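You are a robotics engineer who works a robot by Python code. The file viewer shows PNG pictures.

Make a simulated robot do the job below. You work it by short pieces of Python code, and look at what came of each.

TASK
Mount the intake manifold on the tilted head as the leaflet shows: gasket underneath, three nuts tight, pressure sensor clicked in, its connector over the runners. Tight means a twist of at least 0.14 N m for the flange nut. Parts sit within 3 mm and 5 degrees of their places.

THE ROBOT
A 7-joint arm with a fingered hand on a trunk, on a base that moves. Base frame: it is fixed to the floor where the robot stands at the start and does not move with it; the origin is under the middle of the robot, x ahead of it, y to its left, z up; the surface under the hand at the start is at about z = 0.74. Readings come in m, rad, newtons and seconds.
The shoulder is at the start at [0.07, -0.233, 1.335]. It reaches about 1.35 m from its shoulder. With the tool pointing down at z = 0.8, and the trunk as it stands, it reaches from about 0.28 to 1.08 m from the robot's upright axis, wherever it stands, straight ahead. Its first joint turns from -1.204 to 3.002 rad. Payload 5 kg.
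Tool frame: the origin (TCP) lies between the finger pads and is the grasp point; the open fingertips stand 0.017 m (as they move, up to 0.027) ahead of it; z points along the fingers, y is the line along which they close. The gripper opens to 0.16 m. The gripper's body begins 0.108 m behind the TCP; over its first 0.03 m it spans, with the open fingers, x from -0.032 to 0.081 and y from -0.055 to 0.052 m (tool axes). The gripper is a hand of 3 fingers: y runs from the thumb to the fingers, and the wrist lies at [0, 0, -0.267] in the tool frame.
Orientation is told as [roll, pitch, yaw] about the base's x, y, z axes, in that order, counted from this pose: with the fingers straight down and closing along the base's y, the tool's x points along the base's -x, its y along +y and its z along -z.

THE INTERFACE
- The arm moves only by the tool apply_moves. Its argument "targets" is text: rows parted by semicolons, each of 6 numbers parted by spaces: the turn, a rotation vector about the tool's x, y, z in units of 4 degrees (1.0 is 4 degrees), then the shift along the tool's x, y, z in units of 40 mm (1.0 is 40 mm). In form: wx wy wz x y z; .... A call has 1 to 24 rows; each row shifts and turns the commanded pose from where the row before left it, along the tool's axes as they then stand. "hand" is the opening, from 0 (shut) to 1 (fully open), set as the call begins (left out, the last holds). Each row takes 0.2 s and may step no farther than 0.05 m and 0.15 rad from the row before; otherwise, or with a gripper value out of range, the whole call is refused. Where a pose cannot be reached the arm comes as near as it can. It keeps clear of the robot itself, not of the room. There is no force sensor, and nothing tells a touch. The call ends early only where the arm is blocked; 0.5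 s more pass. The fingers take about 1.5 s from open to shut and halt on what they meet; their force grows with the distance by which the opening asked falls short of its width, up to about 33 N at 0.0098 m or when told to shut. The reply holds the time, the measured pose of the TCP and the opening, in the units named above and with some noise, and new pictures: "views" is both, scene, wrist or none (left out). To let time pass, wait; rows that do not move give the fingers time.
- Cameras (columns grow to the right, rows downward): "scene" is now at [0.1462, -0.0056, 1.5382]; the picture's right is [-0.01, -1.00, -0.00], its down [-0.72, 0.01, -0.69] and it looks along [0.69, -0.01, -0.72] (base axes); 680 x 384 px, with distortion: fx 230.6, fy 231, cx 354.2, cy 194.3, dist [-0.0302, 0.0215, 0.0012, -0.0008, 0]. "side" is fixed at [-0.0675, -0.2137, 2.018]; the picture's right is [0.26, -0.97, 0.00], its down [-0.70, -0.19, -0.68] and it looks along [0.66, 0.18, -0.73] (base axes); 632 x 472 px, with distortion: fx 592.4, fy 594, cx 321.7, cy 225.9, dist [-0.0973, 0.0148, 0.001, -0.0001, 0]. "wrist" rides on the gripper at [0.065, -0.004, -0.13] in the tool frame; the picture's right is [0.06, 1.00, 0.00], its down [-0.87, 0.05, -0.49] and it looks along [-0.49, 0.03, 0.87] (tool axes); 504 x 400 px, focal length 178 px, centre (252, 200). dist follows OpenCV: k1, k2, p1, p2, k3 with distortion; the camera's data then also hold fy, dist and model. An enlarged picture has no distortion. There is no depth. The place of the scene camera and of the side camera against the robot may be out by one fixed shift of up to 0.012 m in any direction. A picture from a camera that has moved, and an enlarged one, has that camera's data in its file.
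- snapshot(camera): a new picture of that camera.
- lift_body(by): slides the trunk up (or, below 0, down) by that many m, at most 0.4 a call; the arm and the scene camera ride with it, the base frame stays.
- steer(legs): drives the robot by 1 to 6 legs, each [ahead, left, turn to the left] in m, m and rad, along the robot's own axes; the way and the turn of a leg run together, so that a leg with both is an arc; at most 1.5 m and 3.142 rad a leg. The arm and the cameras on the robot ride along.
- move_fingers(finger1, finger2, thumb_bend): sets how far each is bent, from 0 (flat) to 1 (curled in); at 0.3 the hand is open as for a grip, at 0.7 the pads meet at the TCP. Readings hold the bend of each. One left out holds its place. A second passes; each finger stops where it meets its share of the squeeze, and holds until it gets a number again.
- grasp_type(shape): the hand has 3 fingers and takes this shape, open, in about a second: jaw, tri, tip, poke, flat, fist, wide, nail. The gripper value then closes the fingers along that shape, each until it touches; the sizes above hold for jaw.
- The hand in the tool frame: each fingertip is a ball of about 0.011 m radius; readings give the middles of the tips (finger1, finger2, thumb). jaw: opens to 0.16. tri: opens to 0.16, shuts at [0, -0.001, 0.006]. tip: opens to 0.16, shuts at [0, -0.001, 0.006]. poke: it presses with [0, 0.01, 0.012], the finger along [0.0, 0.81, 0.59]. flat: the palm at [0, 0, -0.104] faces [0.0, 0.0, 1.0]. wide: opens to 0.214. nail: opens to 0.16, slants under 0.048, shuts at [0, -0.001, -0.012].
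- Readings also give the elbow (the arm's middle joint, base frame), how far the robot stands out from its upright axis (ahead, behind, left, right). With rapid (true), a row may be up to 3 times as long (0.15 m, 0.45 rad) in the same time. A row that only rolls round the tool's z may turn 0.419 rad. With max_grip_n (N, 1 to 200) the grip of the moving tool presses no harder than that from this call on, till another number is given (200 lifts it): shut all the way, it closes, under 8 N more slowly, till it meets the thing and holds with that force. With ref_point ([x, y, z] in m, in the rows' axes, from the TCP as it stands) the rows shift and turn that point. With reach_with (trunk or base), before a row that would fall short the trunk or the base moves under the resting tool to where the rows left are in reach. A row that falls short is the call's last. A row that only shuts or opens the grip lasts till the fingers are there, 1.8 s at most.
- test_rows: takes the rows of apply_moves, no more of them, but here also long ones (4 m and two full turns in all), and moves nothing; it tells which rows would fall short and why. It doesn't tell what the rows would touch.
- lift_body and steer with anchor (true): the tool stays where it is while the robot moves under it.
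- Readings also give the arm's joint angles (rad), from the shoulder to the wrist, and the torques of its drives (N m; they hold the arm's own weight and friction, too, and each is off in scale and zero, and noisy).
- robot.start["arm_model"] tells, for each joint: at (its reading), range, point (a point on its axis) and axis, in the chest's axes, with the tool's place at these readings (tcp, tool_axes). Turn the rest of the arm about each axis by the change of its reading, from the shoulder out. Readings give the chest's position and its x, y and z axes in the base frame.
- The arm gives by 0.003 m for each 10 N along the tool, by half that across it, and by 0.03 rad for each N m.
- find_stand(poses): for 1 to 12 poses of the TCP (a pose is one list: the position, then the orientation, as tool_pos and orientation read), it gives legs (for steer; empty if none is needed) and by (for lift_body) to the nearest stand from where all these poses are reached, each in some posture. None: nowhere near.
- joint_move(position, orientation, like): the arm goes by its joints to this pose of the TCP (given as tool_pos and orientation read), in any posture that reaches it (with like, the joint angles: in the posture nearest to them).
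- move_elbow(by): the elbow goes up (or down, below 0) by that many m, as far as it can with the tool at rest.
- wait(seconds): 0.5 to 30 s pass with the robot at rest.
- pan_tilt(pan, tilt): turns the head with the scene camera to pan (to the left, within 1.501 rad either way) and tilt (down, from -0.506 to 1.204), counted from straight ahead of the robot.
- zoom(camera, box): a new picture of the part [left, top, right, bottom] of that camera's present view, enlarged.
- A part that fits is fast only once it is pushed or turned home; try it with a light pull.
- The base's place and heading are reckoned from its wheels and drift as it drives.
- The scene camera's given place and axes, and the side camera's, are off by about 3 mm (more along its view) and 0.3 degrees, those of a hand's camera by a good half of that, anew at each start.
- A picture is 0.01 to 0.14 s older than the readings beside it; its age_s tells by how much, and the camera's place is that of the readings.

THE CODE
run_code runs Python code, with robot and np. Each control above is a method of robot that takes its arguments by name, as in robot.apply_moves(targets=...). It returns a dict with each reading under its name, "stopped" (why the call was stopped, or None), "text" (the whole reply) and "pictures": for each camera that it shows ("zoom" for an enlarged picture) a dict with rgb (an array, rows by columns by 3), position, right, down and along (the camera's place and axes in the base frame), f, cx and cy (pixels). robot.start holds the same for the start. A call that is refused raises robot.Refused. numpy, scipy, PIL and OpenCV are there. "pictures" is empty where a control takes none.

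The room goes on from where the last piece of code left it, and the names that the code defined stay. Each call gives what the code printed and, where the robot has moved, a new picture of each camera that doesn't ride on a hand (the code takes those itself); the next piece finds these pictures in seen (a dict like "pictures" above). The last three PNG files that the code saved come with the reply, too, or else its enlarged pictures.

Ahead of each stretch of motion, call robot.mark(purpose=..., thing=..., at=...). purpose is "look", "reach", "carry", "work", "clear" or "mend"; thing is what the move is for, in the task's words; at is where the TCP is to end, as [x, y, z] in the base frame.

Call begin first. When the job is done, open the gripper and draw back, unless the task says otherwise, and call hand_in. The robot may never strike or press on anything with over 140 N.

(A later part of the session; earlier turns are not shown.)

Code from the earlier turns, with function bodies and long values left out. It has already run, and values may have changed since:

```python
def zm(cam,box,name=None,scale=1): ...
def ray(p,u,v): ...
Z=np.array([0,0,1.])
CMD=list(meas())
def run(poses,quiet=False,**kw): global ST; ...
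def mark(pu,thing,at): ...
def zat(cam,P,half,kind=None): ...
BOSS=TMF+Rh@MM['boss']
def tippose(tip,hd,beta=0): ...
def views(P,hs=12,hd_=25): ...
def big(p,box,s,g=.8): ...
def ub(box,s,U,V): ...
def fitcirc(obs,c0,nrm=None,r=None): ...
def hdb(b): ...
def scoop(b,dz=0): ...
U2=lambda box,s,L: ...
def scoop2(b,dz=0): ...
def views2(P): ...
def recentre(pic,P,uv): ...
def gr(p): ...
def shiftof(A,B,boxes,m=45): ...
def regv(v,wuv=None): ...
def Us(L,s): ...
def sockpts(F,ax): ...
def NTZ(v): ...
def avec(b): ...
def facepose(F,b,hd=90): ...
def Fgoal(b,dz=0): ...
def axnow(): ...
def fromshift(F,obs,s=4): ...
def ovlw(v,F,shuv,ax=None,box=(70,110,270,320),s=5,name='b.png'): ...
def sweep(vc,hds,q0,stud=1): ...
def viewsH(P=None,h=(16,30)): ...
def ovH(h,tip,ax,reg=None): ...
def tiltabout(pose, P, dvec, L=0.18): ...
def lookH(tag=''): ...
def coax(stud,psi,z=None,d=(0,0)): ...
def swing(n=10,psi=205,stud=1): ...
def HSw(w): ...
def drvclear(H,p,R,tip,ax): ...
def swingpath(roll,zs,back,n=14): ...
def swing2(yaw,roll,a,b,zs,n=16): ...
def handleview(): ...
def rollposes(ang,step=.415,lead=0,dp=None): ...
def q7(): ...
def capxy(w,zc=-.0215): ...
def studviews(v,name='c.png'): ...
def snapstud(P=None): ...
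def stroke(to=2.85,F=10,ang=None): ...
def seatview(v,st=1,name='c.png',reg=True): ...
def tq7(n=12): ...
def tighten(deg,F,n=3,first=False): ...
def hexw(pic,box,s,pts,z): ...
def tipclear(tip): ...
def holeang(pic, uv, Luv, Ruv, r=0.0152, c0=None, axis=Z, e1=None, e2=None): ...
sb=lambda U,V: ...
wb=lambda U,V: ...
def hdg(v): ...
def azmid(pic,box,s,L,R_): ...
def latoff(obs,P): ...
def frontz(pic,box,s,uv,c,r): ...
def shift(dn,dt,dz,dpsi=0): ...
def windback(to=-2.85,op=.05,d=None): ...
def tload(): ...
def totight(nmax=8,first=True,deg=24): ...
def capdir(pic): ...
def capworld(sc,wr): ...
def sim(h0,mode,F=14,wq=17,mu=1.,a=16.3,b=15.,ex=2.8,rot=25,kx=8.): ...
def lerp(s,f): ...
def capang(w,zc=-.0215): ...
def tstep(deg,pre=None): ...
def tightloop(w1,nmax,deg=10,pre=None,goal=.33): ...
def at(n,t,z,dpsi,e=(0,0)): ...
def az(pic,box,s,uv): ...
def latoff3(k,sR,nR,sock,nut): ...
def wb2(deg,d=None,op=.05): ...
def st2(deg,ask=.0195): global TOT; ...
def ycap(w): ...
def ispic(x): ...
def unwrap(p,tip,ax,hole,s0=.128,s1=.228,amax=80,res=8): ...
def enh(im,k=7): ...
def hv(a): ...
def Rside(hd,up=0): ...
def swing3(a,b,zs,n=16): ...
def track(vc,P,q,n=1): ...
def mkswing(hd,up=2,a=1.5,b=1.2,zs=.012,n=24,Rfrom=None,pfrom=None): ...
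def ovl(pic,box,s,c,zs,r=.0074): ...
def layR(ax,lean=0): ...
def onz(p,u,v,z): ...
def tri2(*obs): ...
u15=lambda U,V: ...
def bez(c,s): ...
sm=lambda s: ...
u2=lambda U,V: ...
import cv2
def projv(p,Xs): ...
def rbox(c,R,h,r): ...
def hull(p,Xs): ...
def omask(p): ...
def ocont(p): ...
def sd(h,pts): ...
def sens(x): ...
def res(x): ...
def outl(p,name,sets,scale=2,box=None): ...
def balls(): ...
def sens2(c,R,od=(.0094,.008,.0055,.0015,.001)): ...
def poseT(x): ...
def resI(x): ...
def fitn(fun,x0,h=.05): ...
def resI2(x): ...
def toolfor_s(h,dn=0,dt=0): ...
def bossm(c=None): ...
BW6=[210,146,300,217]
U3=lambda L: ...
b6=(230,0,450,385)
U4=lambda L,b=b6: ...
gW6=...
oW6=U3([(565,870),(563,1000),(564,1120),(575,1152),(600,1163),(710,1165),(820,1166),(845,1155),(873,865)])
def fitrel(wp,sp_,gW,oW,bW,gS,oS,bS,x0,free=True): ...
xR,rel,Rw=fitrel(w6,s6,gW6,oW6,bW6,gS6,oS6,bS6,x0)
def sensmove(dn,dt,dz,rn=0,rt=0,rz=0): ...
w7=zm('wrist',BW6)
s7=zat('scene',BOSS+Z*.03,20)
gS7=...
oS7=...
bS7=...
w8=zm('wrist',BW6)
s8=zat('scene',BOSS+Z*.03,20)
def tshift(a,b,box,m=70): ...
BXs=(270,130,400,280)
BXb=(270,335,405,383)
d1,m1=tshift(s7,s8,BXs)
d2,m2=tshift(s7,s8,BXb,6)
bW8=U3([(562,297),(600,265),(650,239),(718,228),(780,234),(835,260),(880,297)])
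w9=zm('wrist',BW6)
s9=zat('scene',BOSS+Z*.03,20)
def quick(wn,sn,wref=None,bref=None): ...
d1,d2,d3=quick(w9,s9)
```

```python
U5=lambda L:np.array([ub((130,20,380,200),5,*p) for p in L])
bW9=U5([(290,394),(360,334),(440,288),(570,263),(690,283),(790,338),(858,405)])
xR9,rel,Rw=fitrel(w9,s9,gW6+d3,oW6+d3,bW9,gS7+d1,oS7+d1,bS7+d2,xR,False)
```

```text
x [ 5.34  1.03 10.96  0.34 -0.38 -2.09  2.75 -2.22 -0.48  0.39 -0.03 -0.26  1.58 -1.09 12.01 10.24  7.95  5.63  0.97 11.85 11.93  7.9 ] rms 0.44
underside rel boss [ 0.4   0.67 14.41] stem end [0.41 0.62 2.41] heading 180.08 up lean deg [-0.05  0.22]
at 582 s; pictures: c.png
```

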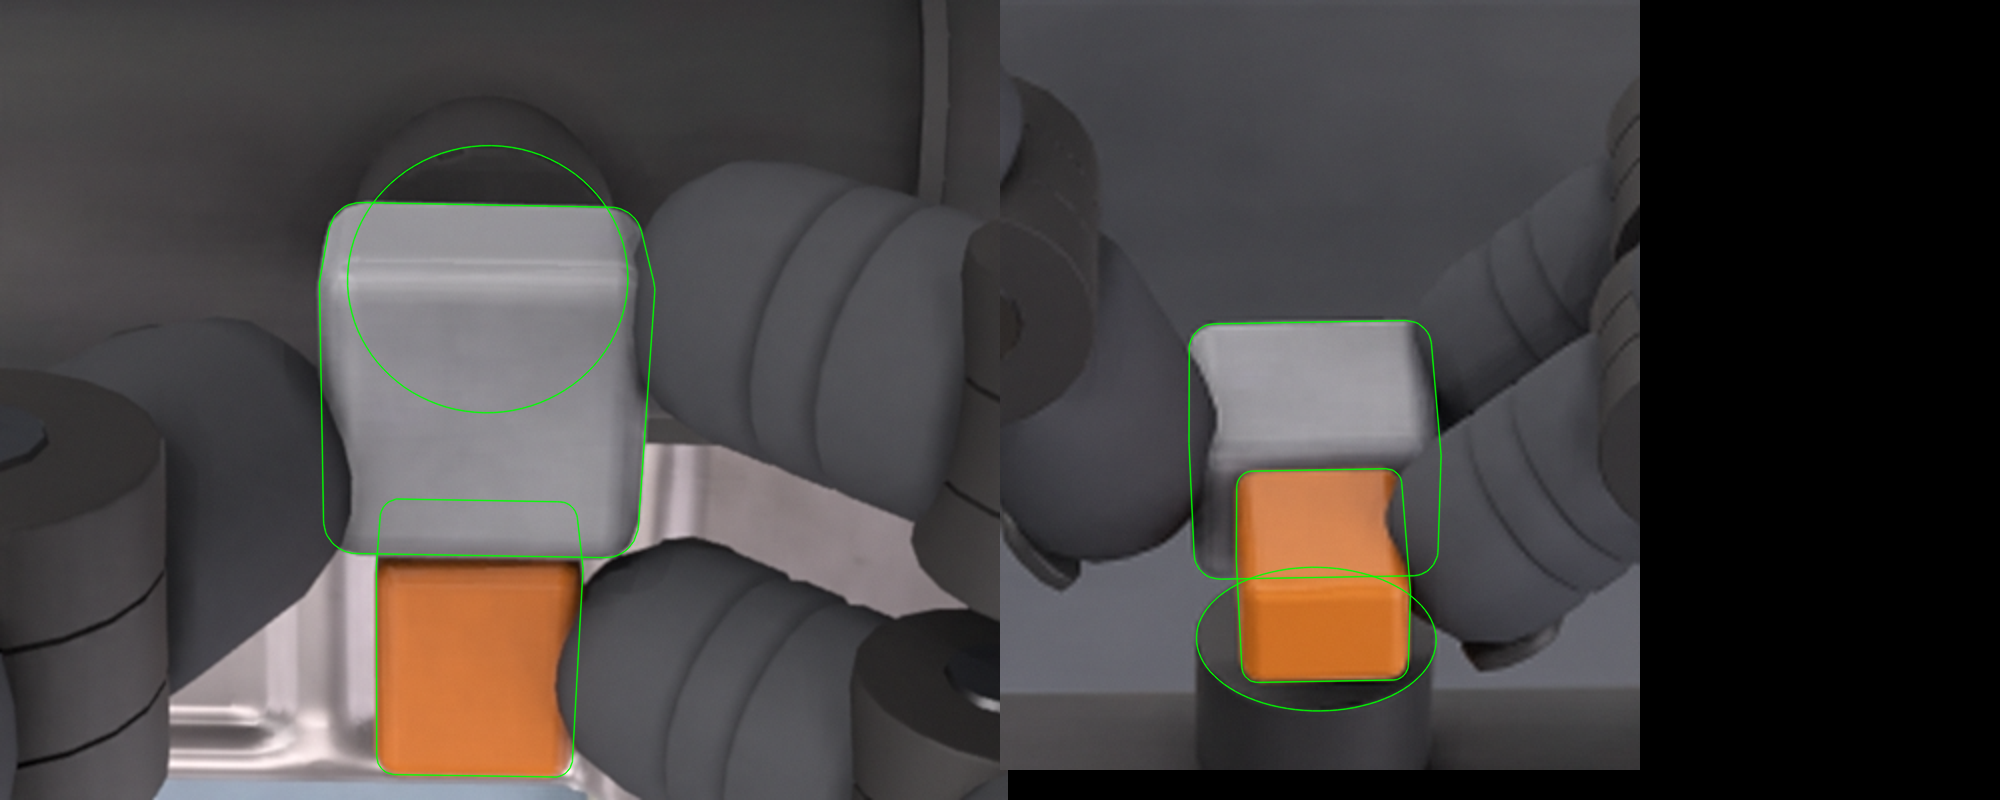

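```python
r=run([sensmove(-.35*min(1,2*s),-.3*min(1,2*s),-4.5*s) for s in (.25,.5,.75,1,1)])
w10=zm('wrist',BW6);s10=zat('scene',BOSS+Z*.03,20)
d1,m1=tshift(s9,s10,(270,155,400,305));d2,m2=tshift(s9,s10,(270,362,405,383),6);d3,m3=tshift(w8,w10,(170,110,300,385),12);print(d1,m1,d2,m2,d3,m3)
big(w10,(130,20,380,200),5,.6).save('a.png');big(s10,(230,100,450,385),4).save('b.png')
```

```text
t 583.2 stopped None ntz [0.9417 0.4251 1.1467] err mm [-4.01  1.8  -3.4 ] rot mrad [-9.8 -1.3  2.3] w 0.017
  q [2.192, 0.328, -2.101, 1.838, -1.138, 0.468, -1.656] tq [46.3, -0.16, 20.27, -3.9, 0.01, -0.63, 0.42] 
  tips [[0.0142, 0.0199, 0.0059], [-0.0152, 0.017, 0.0057], [0.0, -0.0187, 0.0049]] bend [0.66, 0.67, 0.67]
[ 6.841  19.6949] 0.937 [-0.113  2.   ] 0.987 [-0.395   1.6957] 0.921
at 583 s; pictures: scene, side, a.png, b.png
```

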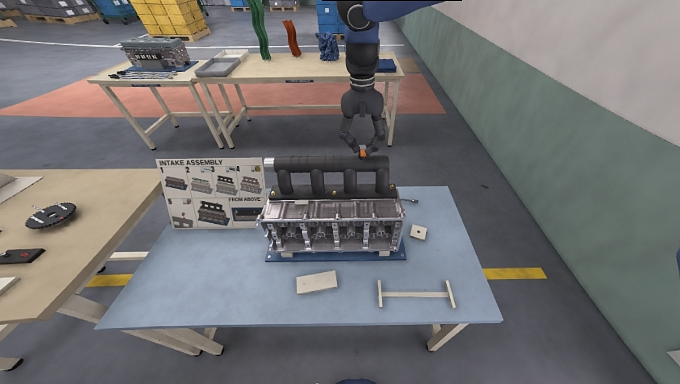

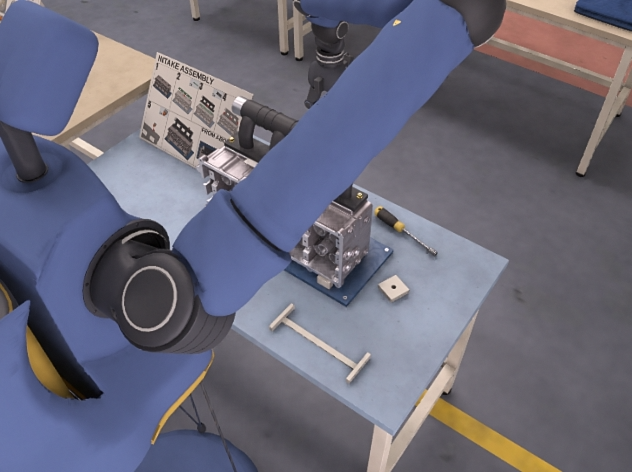

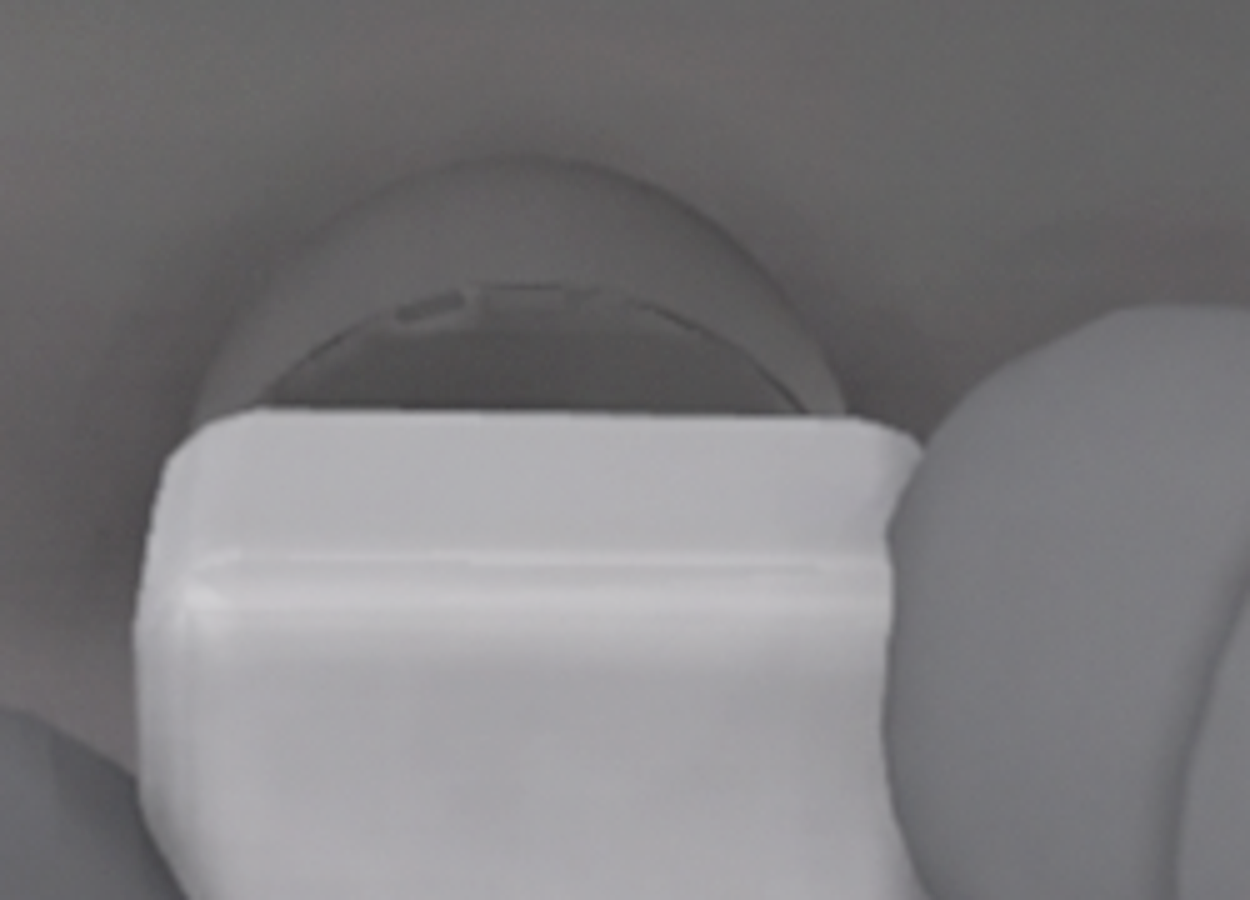

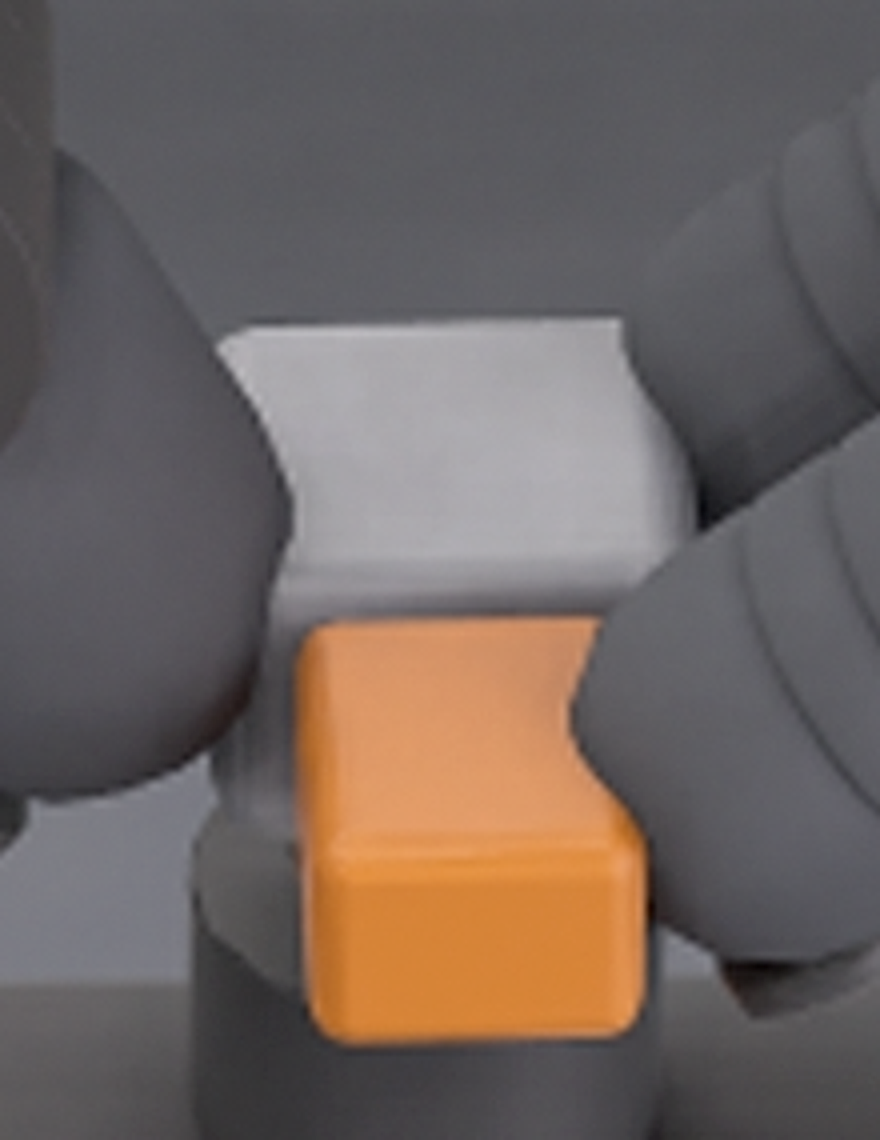

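```python
big(w10,(0,0,504,400),3,.6).save('a.png')
```

```text
at 583 s; pictures: a.png
```

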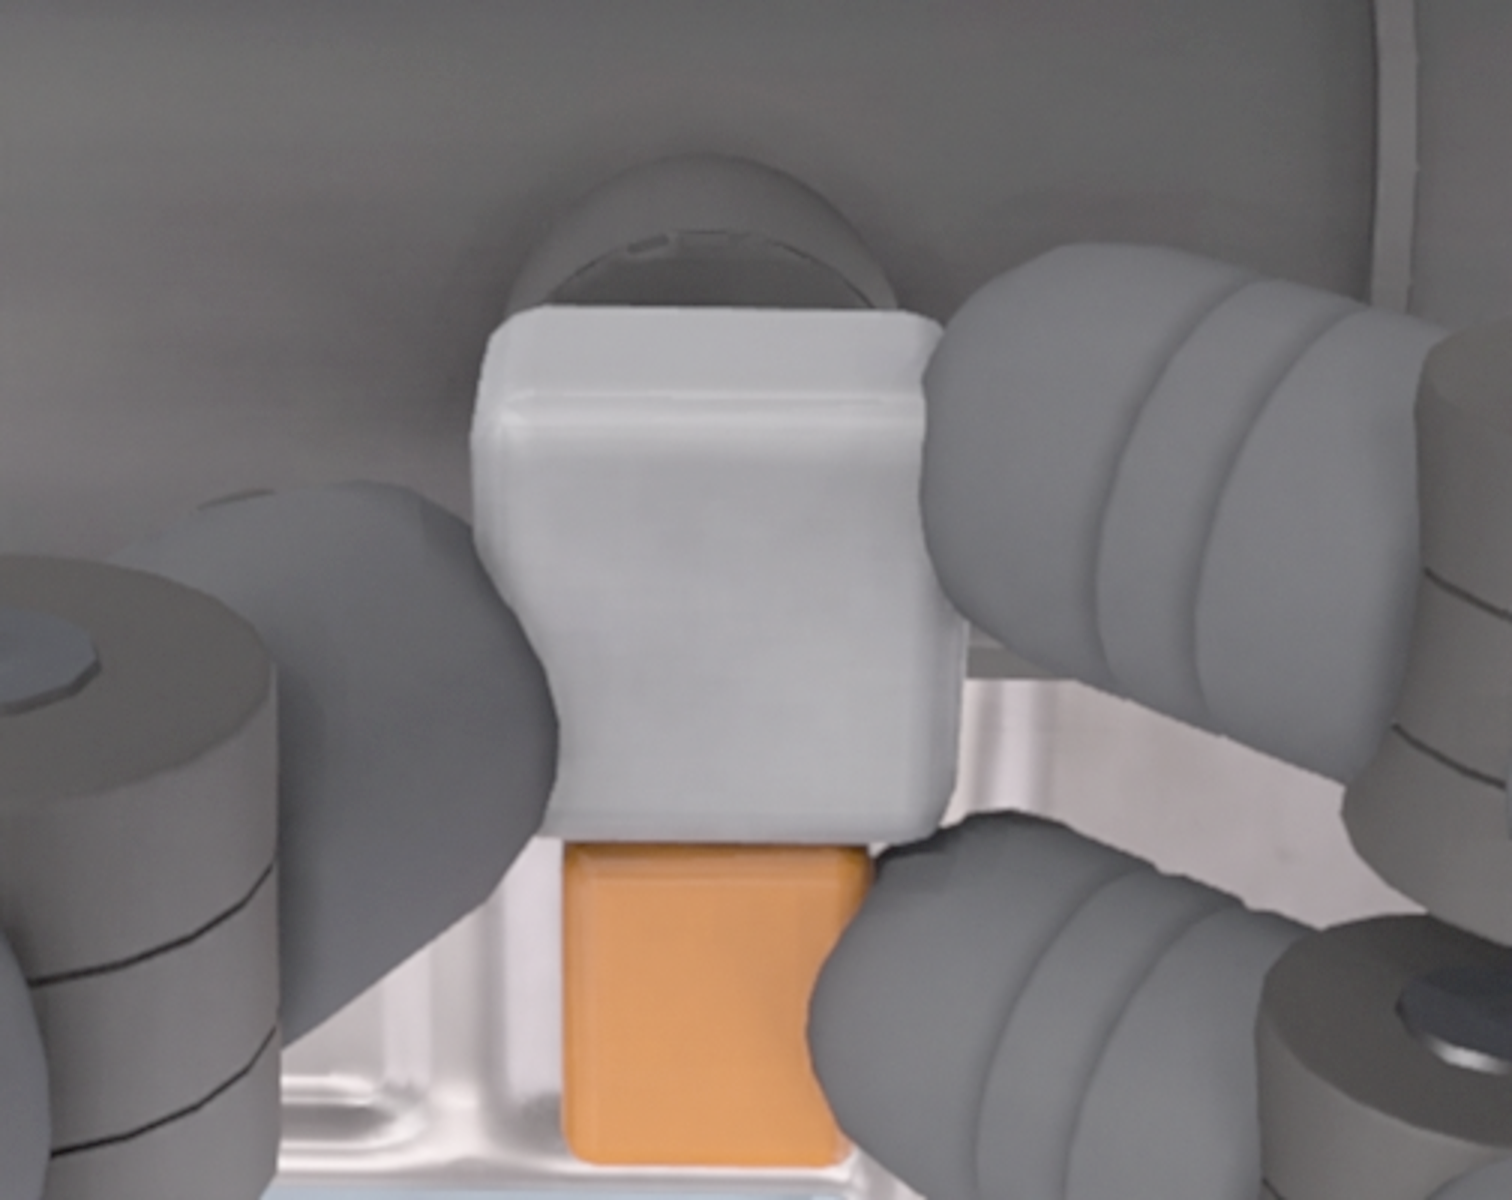

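```python
gW10=U3([(545,306),(640,307),(800,310),(905,312),(935,321),(515,315),(492,337),(479,390),(471,445),(474,520),(967,630),(961,710),(954,790),(942,822),(915,840),(885,843),(550,837)])
oW10=U3([(563,875),(561,1000),(563,1125),(574,1155),(600,1166),(710,1167),(820,1168),(845,1158),(872,868)])
bW10=U5([(262,400),(330,345),(400,308),(525,283),(650,302),(740,350),(805,408)])
b10=(230,100,450,385)
gS10=U4([(222,345),(250,328),(430,322),(610,318),(697,505),(211,760),(218,800)],b10)
oS10=U4([(297,675),(307,640),(337,622),(470,619),(590,617),(298,800),(303,920),(308,1000),(323,1033),(350,1045),(480,1043),(608,1038),(636,1021),(646,970),(648,880)],b10)
xR10,rel,Rw=fitrel(w10,s10,gW10,oW10,bW10,gS10,oS10,bS7+tshift(s7,s10,(270,362,405,383),6)[0],xR,False)
```

```text
x [ 5.35  0.84 10.35  0.16  0.15 -2.36  2.61 -3.05  0.12  0.56  0.3  -0.26  1.03 -0.1  12.01 10.22  7.94  5.63  0.98 11.85 11.93  7.91] rms 0.46
underside rel boss [-0.11 -0.6  10.27] stem end [-0.07 -0.67 -1.73] heading 180.35 up lean deg [-0.22  0.37]
at 583 s; pictures: c.png
```

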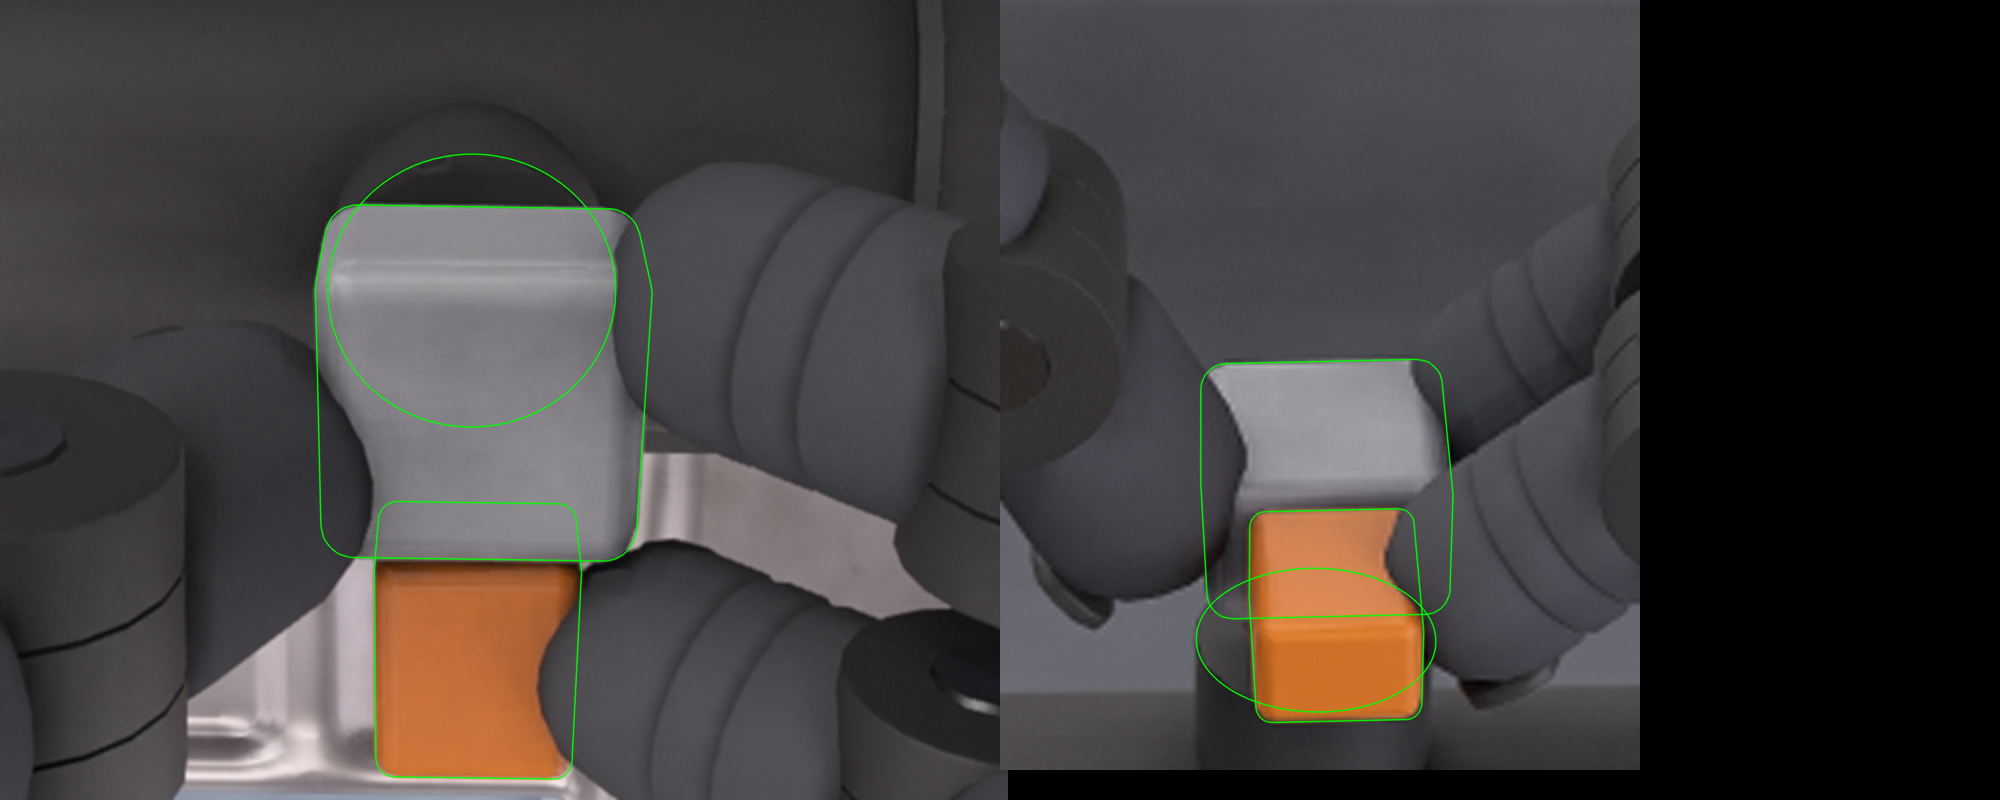

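```python
mark('work','pressure sensor',CMD[0]-Z*.011)
r=run([sensmove(0,.25*min(1,2*s),-4*s) for s in (.25,.5,.75,1,1)])
w11=zm('wrist',BW6);s11=zat('scene',BOSS+Z*.03,20)
BXo=(312,262,385,366)
d1,m1=tshift(s10,s11,(300,265,400,366),25);d2,m2=tshift(s10,s11,(200,330,290,380),6);d3,m3=tshift(w10,w11,(180,270,275,395),12);print(d1,m1,d2,m2,d3,m3)
big(w11,(0,0,504,400),3,.6).save('a.png');big(s11,b10,4).save('b.png')
```

```text
t 584.2 stopped None ntz [0.9409 0.4239 1.1431] err mm [-4.76  0.26 -3.  ] rot mrad [-9.8 -1.3  2.3] w 0.016
  q [2.189, 0.328, -2.101, 1.841, -1.136, 0.463, -1.651] tq [46.84, 1.24, 21.01, -1.13, 0.19, -0.15, 0.45] 
  tips [[0.0147, 0.0175, 0.0054], [-0.0144, 0.0162, 0.0051], [-0.0006, -0.0171, 0.0032]] bend [0.67, 0.68, 0.67]
[-3.9257 18.1056] 0.955 [-0.1604  0.4869] 0.995 [0.0189 1.2766] 0.892
at 584 s; pictures: scene, side, a.png, b.png
```

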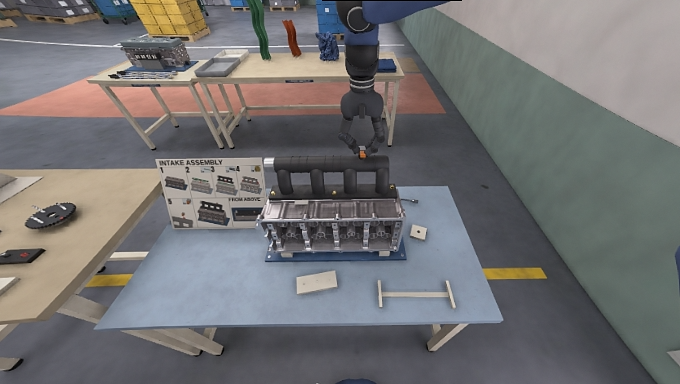

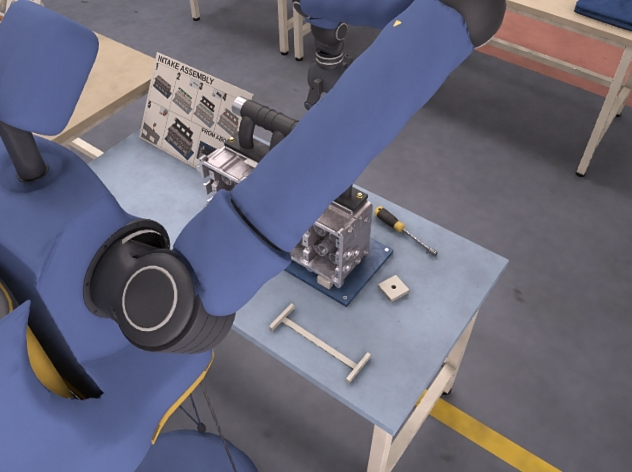

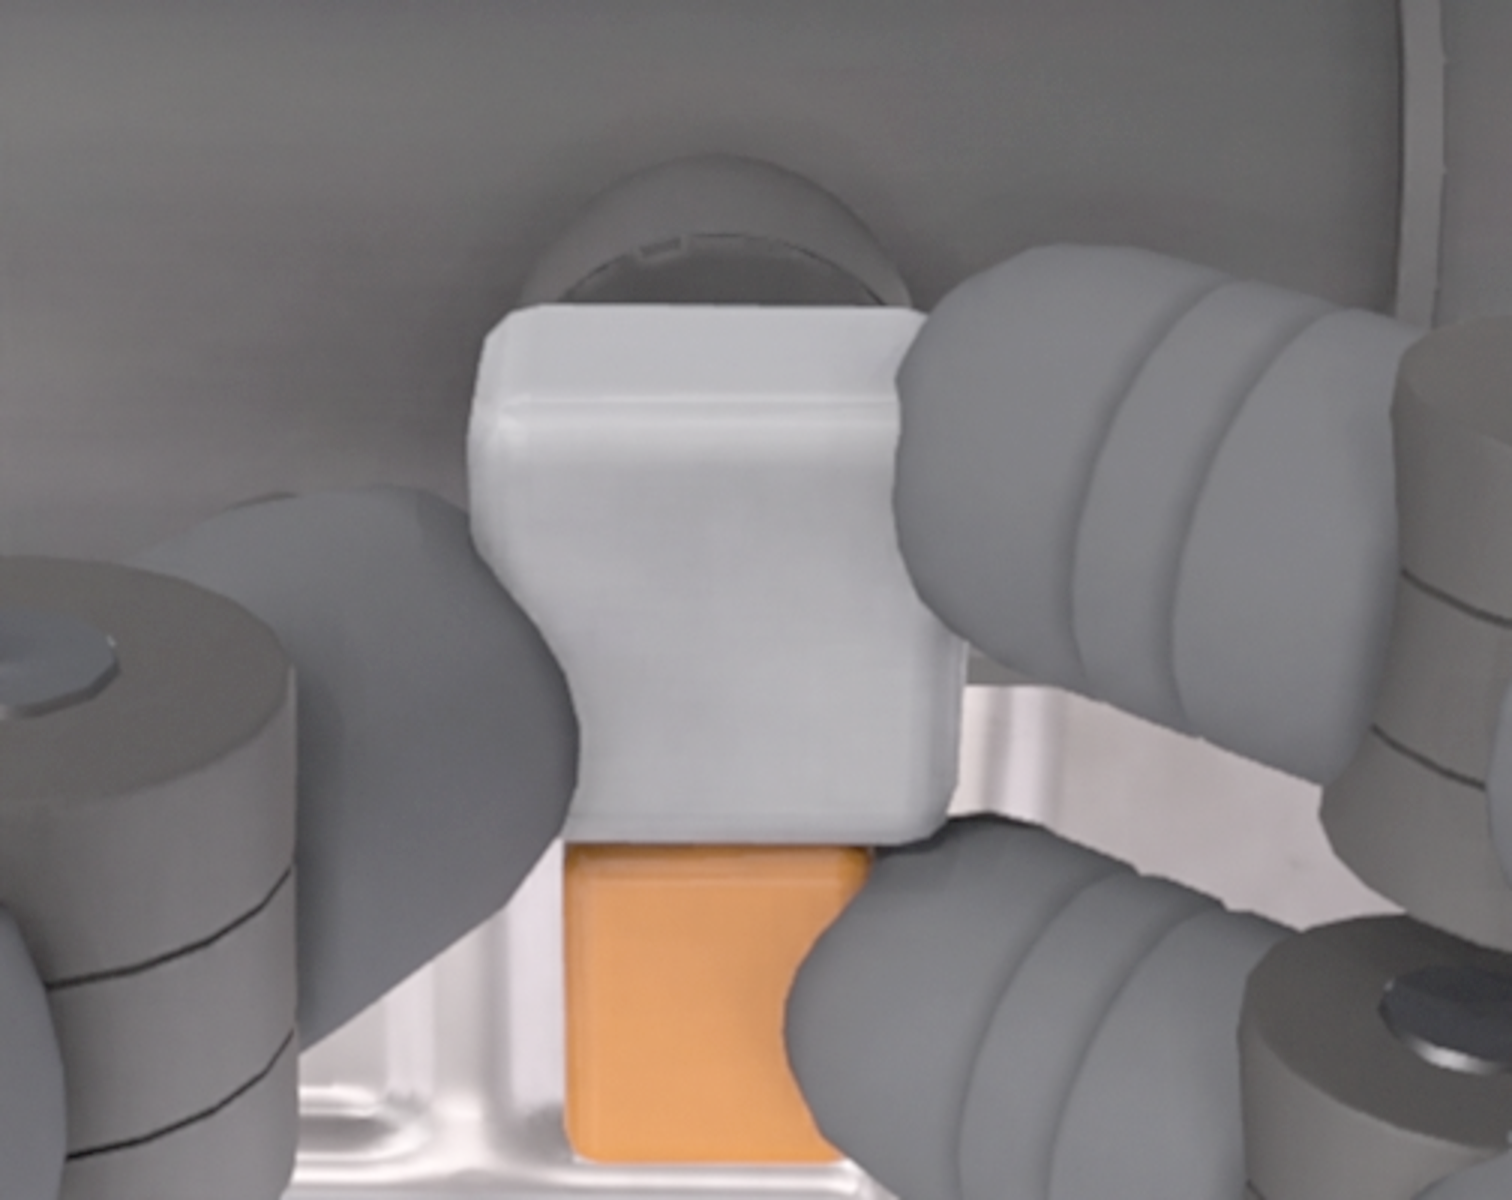

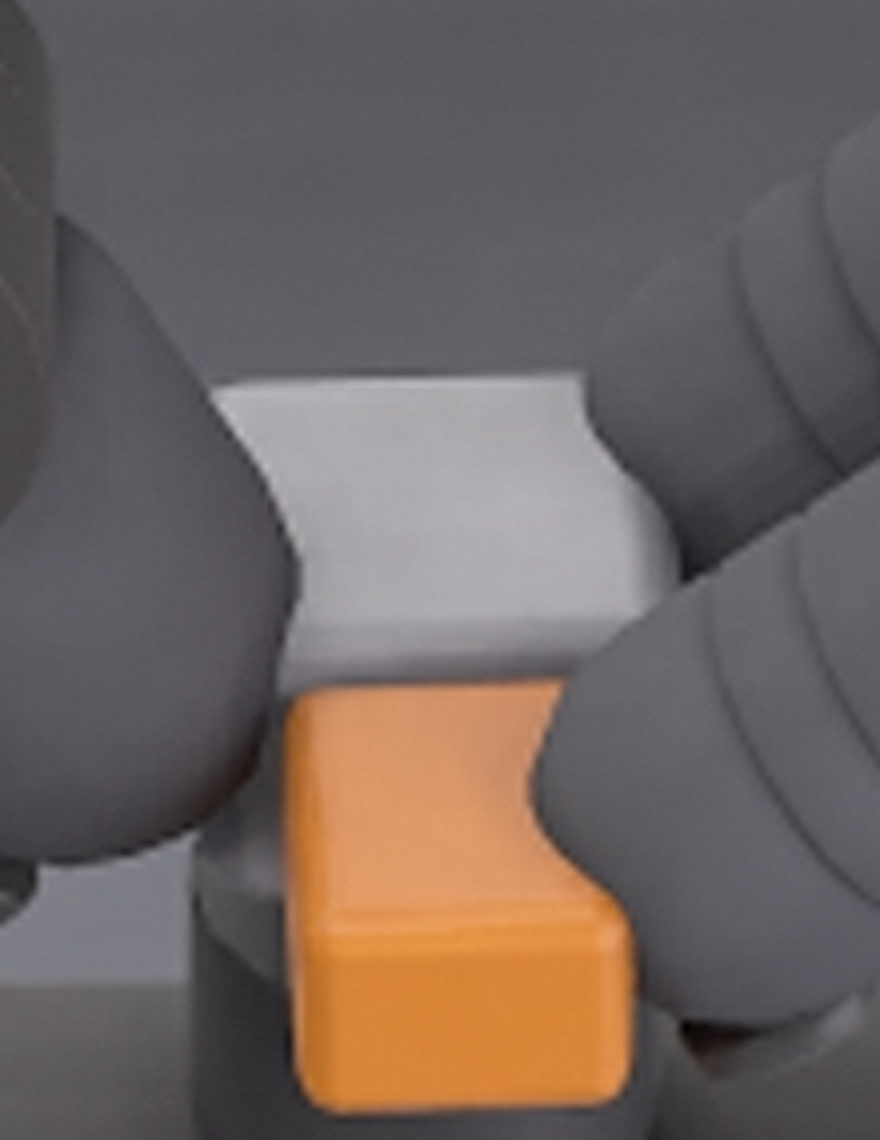

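```python
r=run([sensmove(0,0,-6.5*s) for s in (.2,.4,.6,.8,1,1)])
w12=zm('wrist',BW6);s12=zat('scene',BOSS+Z*.03,20);s12b=zat('scene',BOSS+Z*.005,14)
big(w12,(0,0,504,400),3,.6).save('a.png');big(s12b,(180,20,500,385),4).save('b.png')
```

```text
t 585.5 stopped None ntz [0.943  0.4228 1.1368] err mm [-2.66 -0.75 -2.8 ] rot mrad [-9.8 -1.3  2.3] w 0.0156
  q [2.18, 0.328, -2.105, 1.841, -1.133, 0.454, -1.653] tq [43.5, 0.29, 18.18, -3.65, 0.06, -0.57, 0.44] 
  tips [[0.0147, 0.0175, 0.0054], [-0.0144, 0.0162, 0.0051], [-0.0006, -0.0171, 0.0032]] bend [0.67, 0.68, 0.67]
at 586 s; pictures: scene, side, a.png, b.png
```

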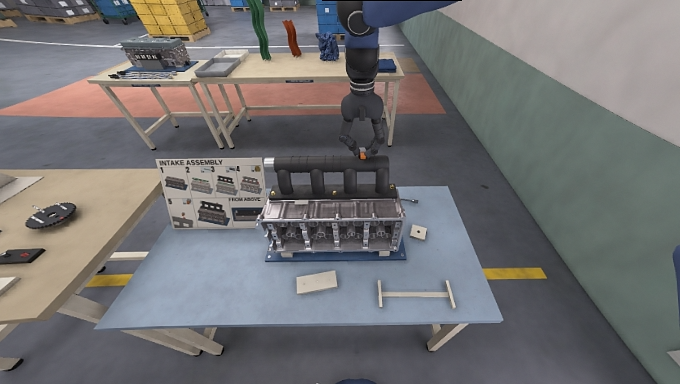

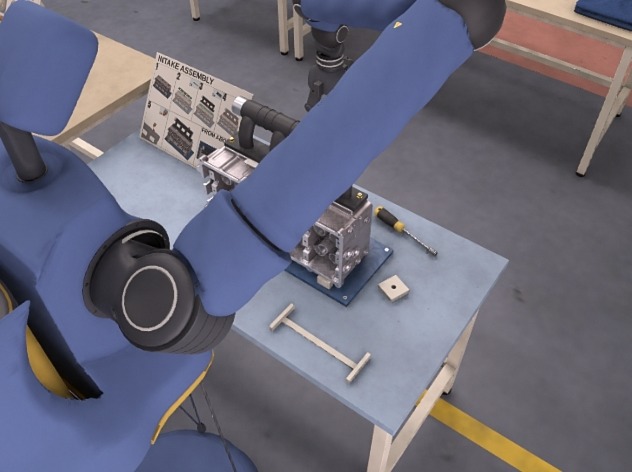

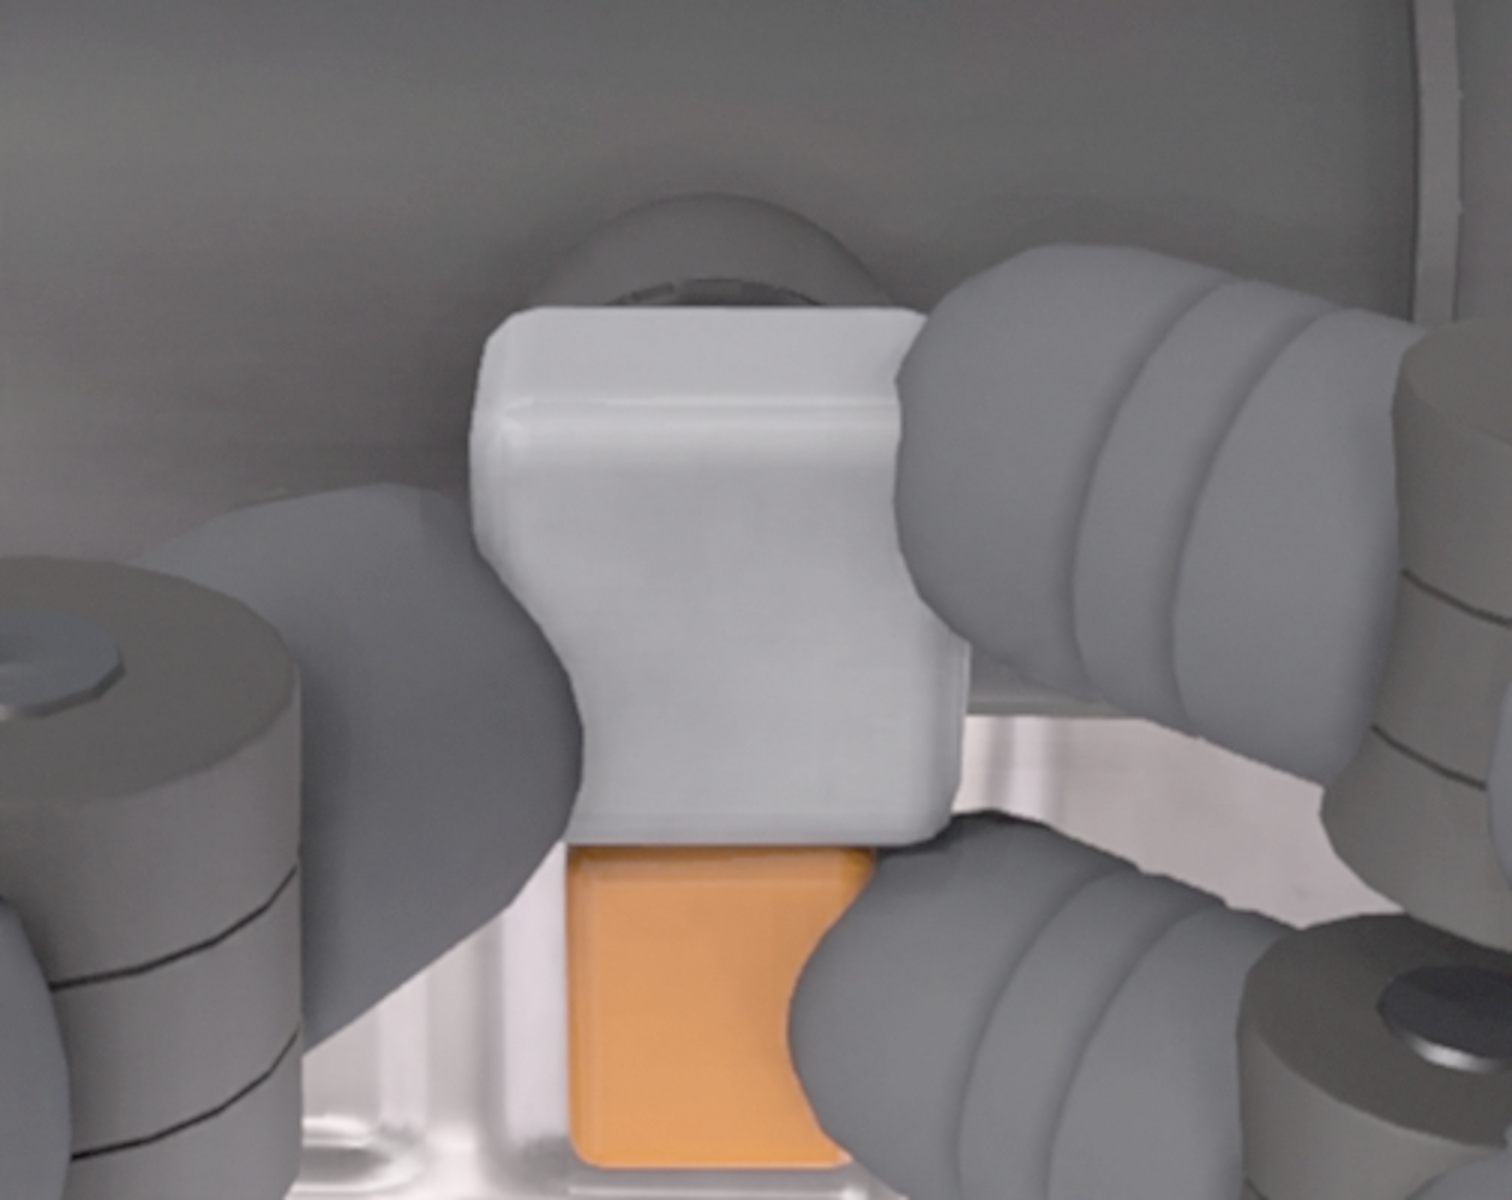

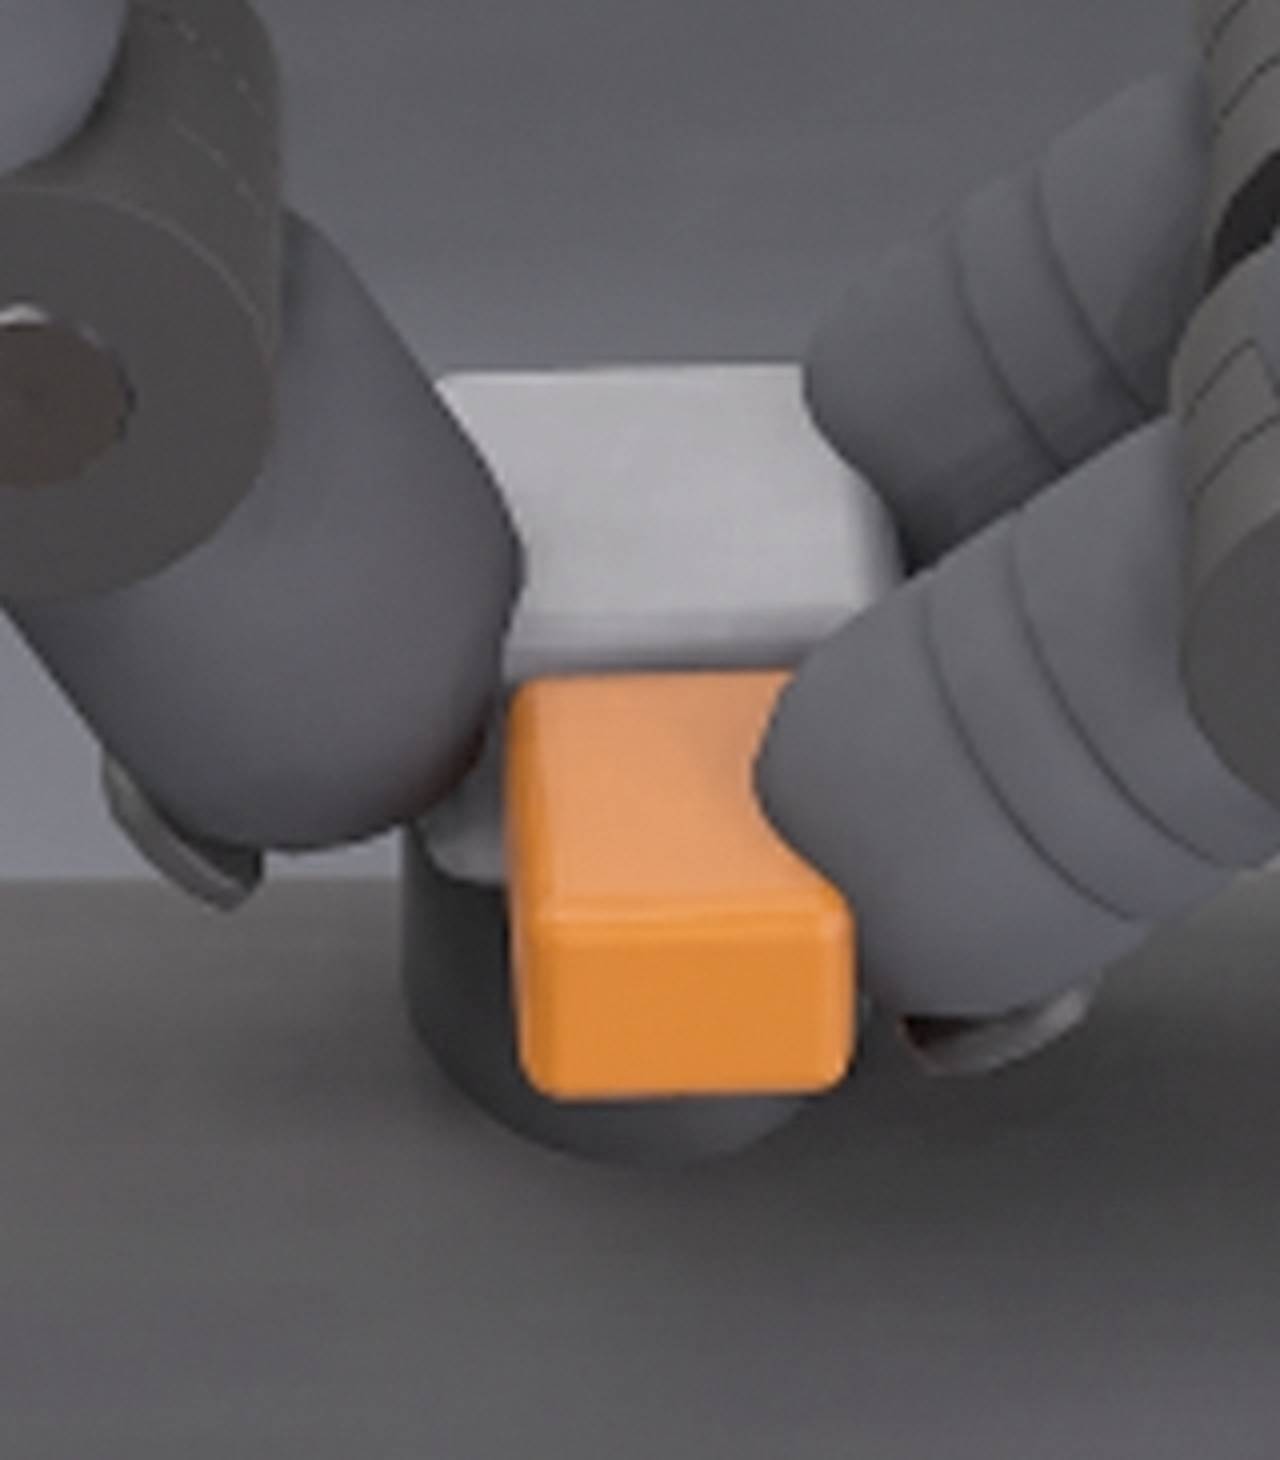

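```python
gW12=U3([(543,307),(640,307),(800,308),(900,308),(925,315),(513,316),(488,338),(476,395),(470,450),(473,520),(968,650),(962,720),(956,790),(945,825),(918,843),(885,846),(600,845)])
oW12=U3([(567,880),(567,1000),(569,1125),(580,1157),(606,1167),(710,1168),(820,1168),(845,1163),(876,865)])
bW12=U3([(625,298),(670,283),(718,278),(770,284),(815,301)])
bB=(180,20,500,385)
gS12=U4([(437,382),(460,373),(630,368),(795,364),(903,565),(428,840),(445,870),(480,883)],bB)
oS12=U4([(505,725),(515,693),(545,677),(670,673),(780,670),(507,860),(514,970),(520,1050),(535,1088),(562,1099),(690,1096),(815,1091),(843,1074),(853,1020),(854,930)],bB)
# boss top is hidden here: carry its outline over from the earlier picture through the boss's own shift
d2,m2=tshift(s7,s12,(200,340,290,383),6);print(d2,m2)
dd=np.array([s12b['cx']-s12['cx'],s12b['cy']-s12['cy']]);print(s12b['f'],s12['f'],np.array(s12b['along'])-np.array(s12['along']))
def remap(pa,pb,uv): 
    out=[]
    for u,v in uv:
        o,d=ray(pa,u,v);out.append(projv(pb,[np.array(pb['position'])+d])[0])
    return np.array(out)
xR12,rel,Rw=fitrel(w12,s12b,gW12,oW12,bW12,gS12,oS12,remap(s12,s12b,bS7+d2),xR,False)
```

```text
[0.9681 2.    ] 0.792
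3611.6 3611.6 [0. 0. 0.]
x [ 5.64  0.85  9.43  0.39  1.21 -2.94  1.91  0.12  0.35  0.16  0.42 -0.6   2.12  0.49 12.01 10.22  7.94  5.62  0.97 11.86 11.92  7.91] rms 0.48
underside rel boss [-0.1  -0.31  1.54] stem end [  0.17  -0.43 -10.46] heading 180.61 up lean deg [-1.31  0.57]
at 586 s; pictures: c.png
```

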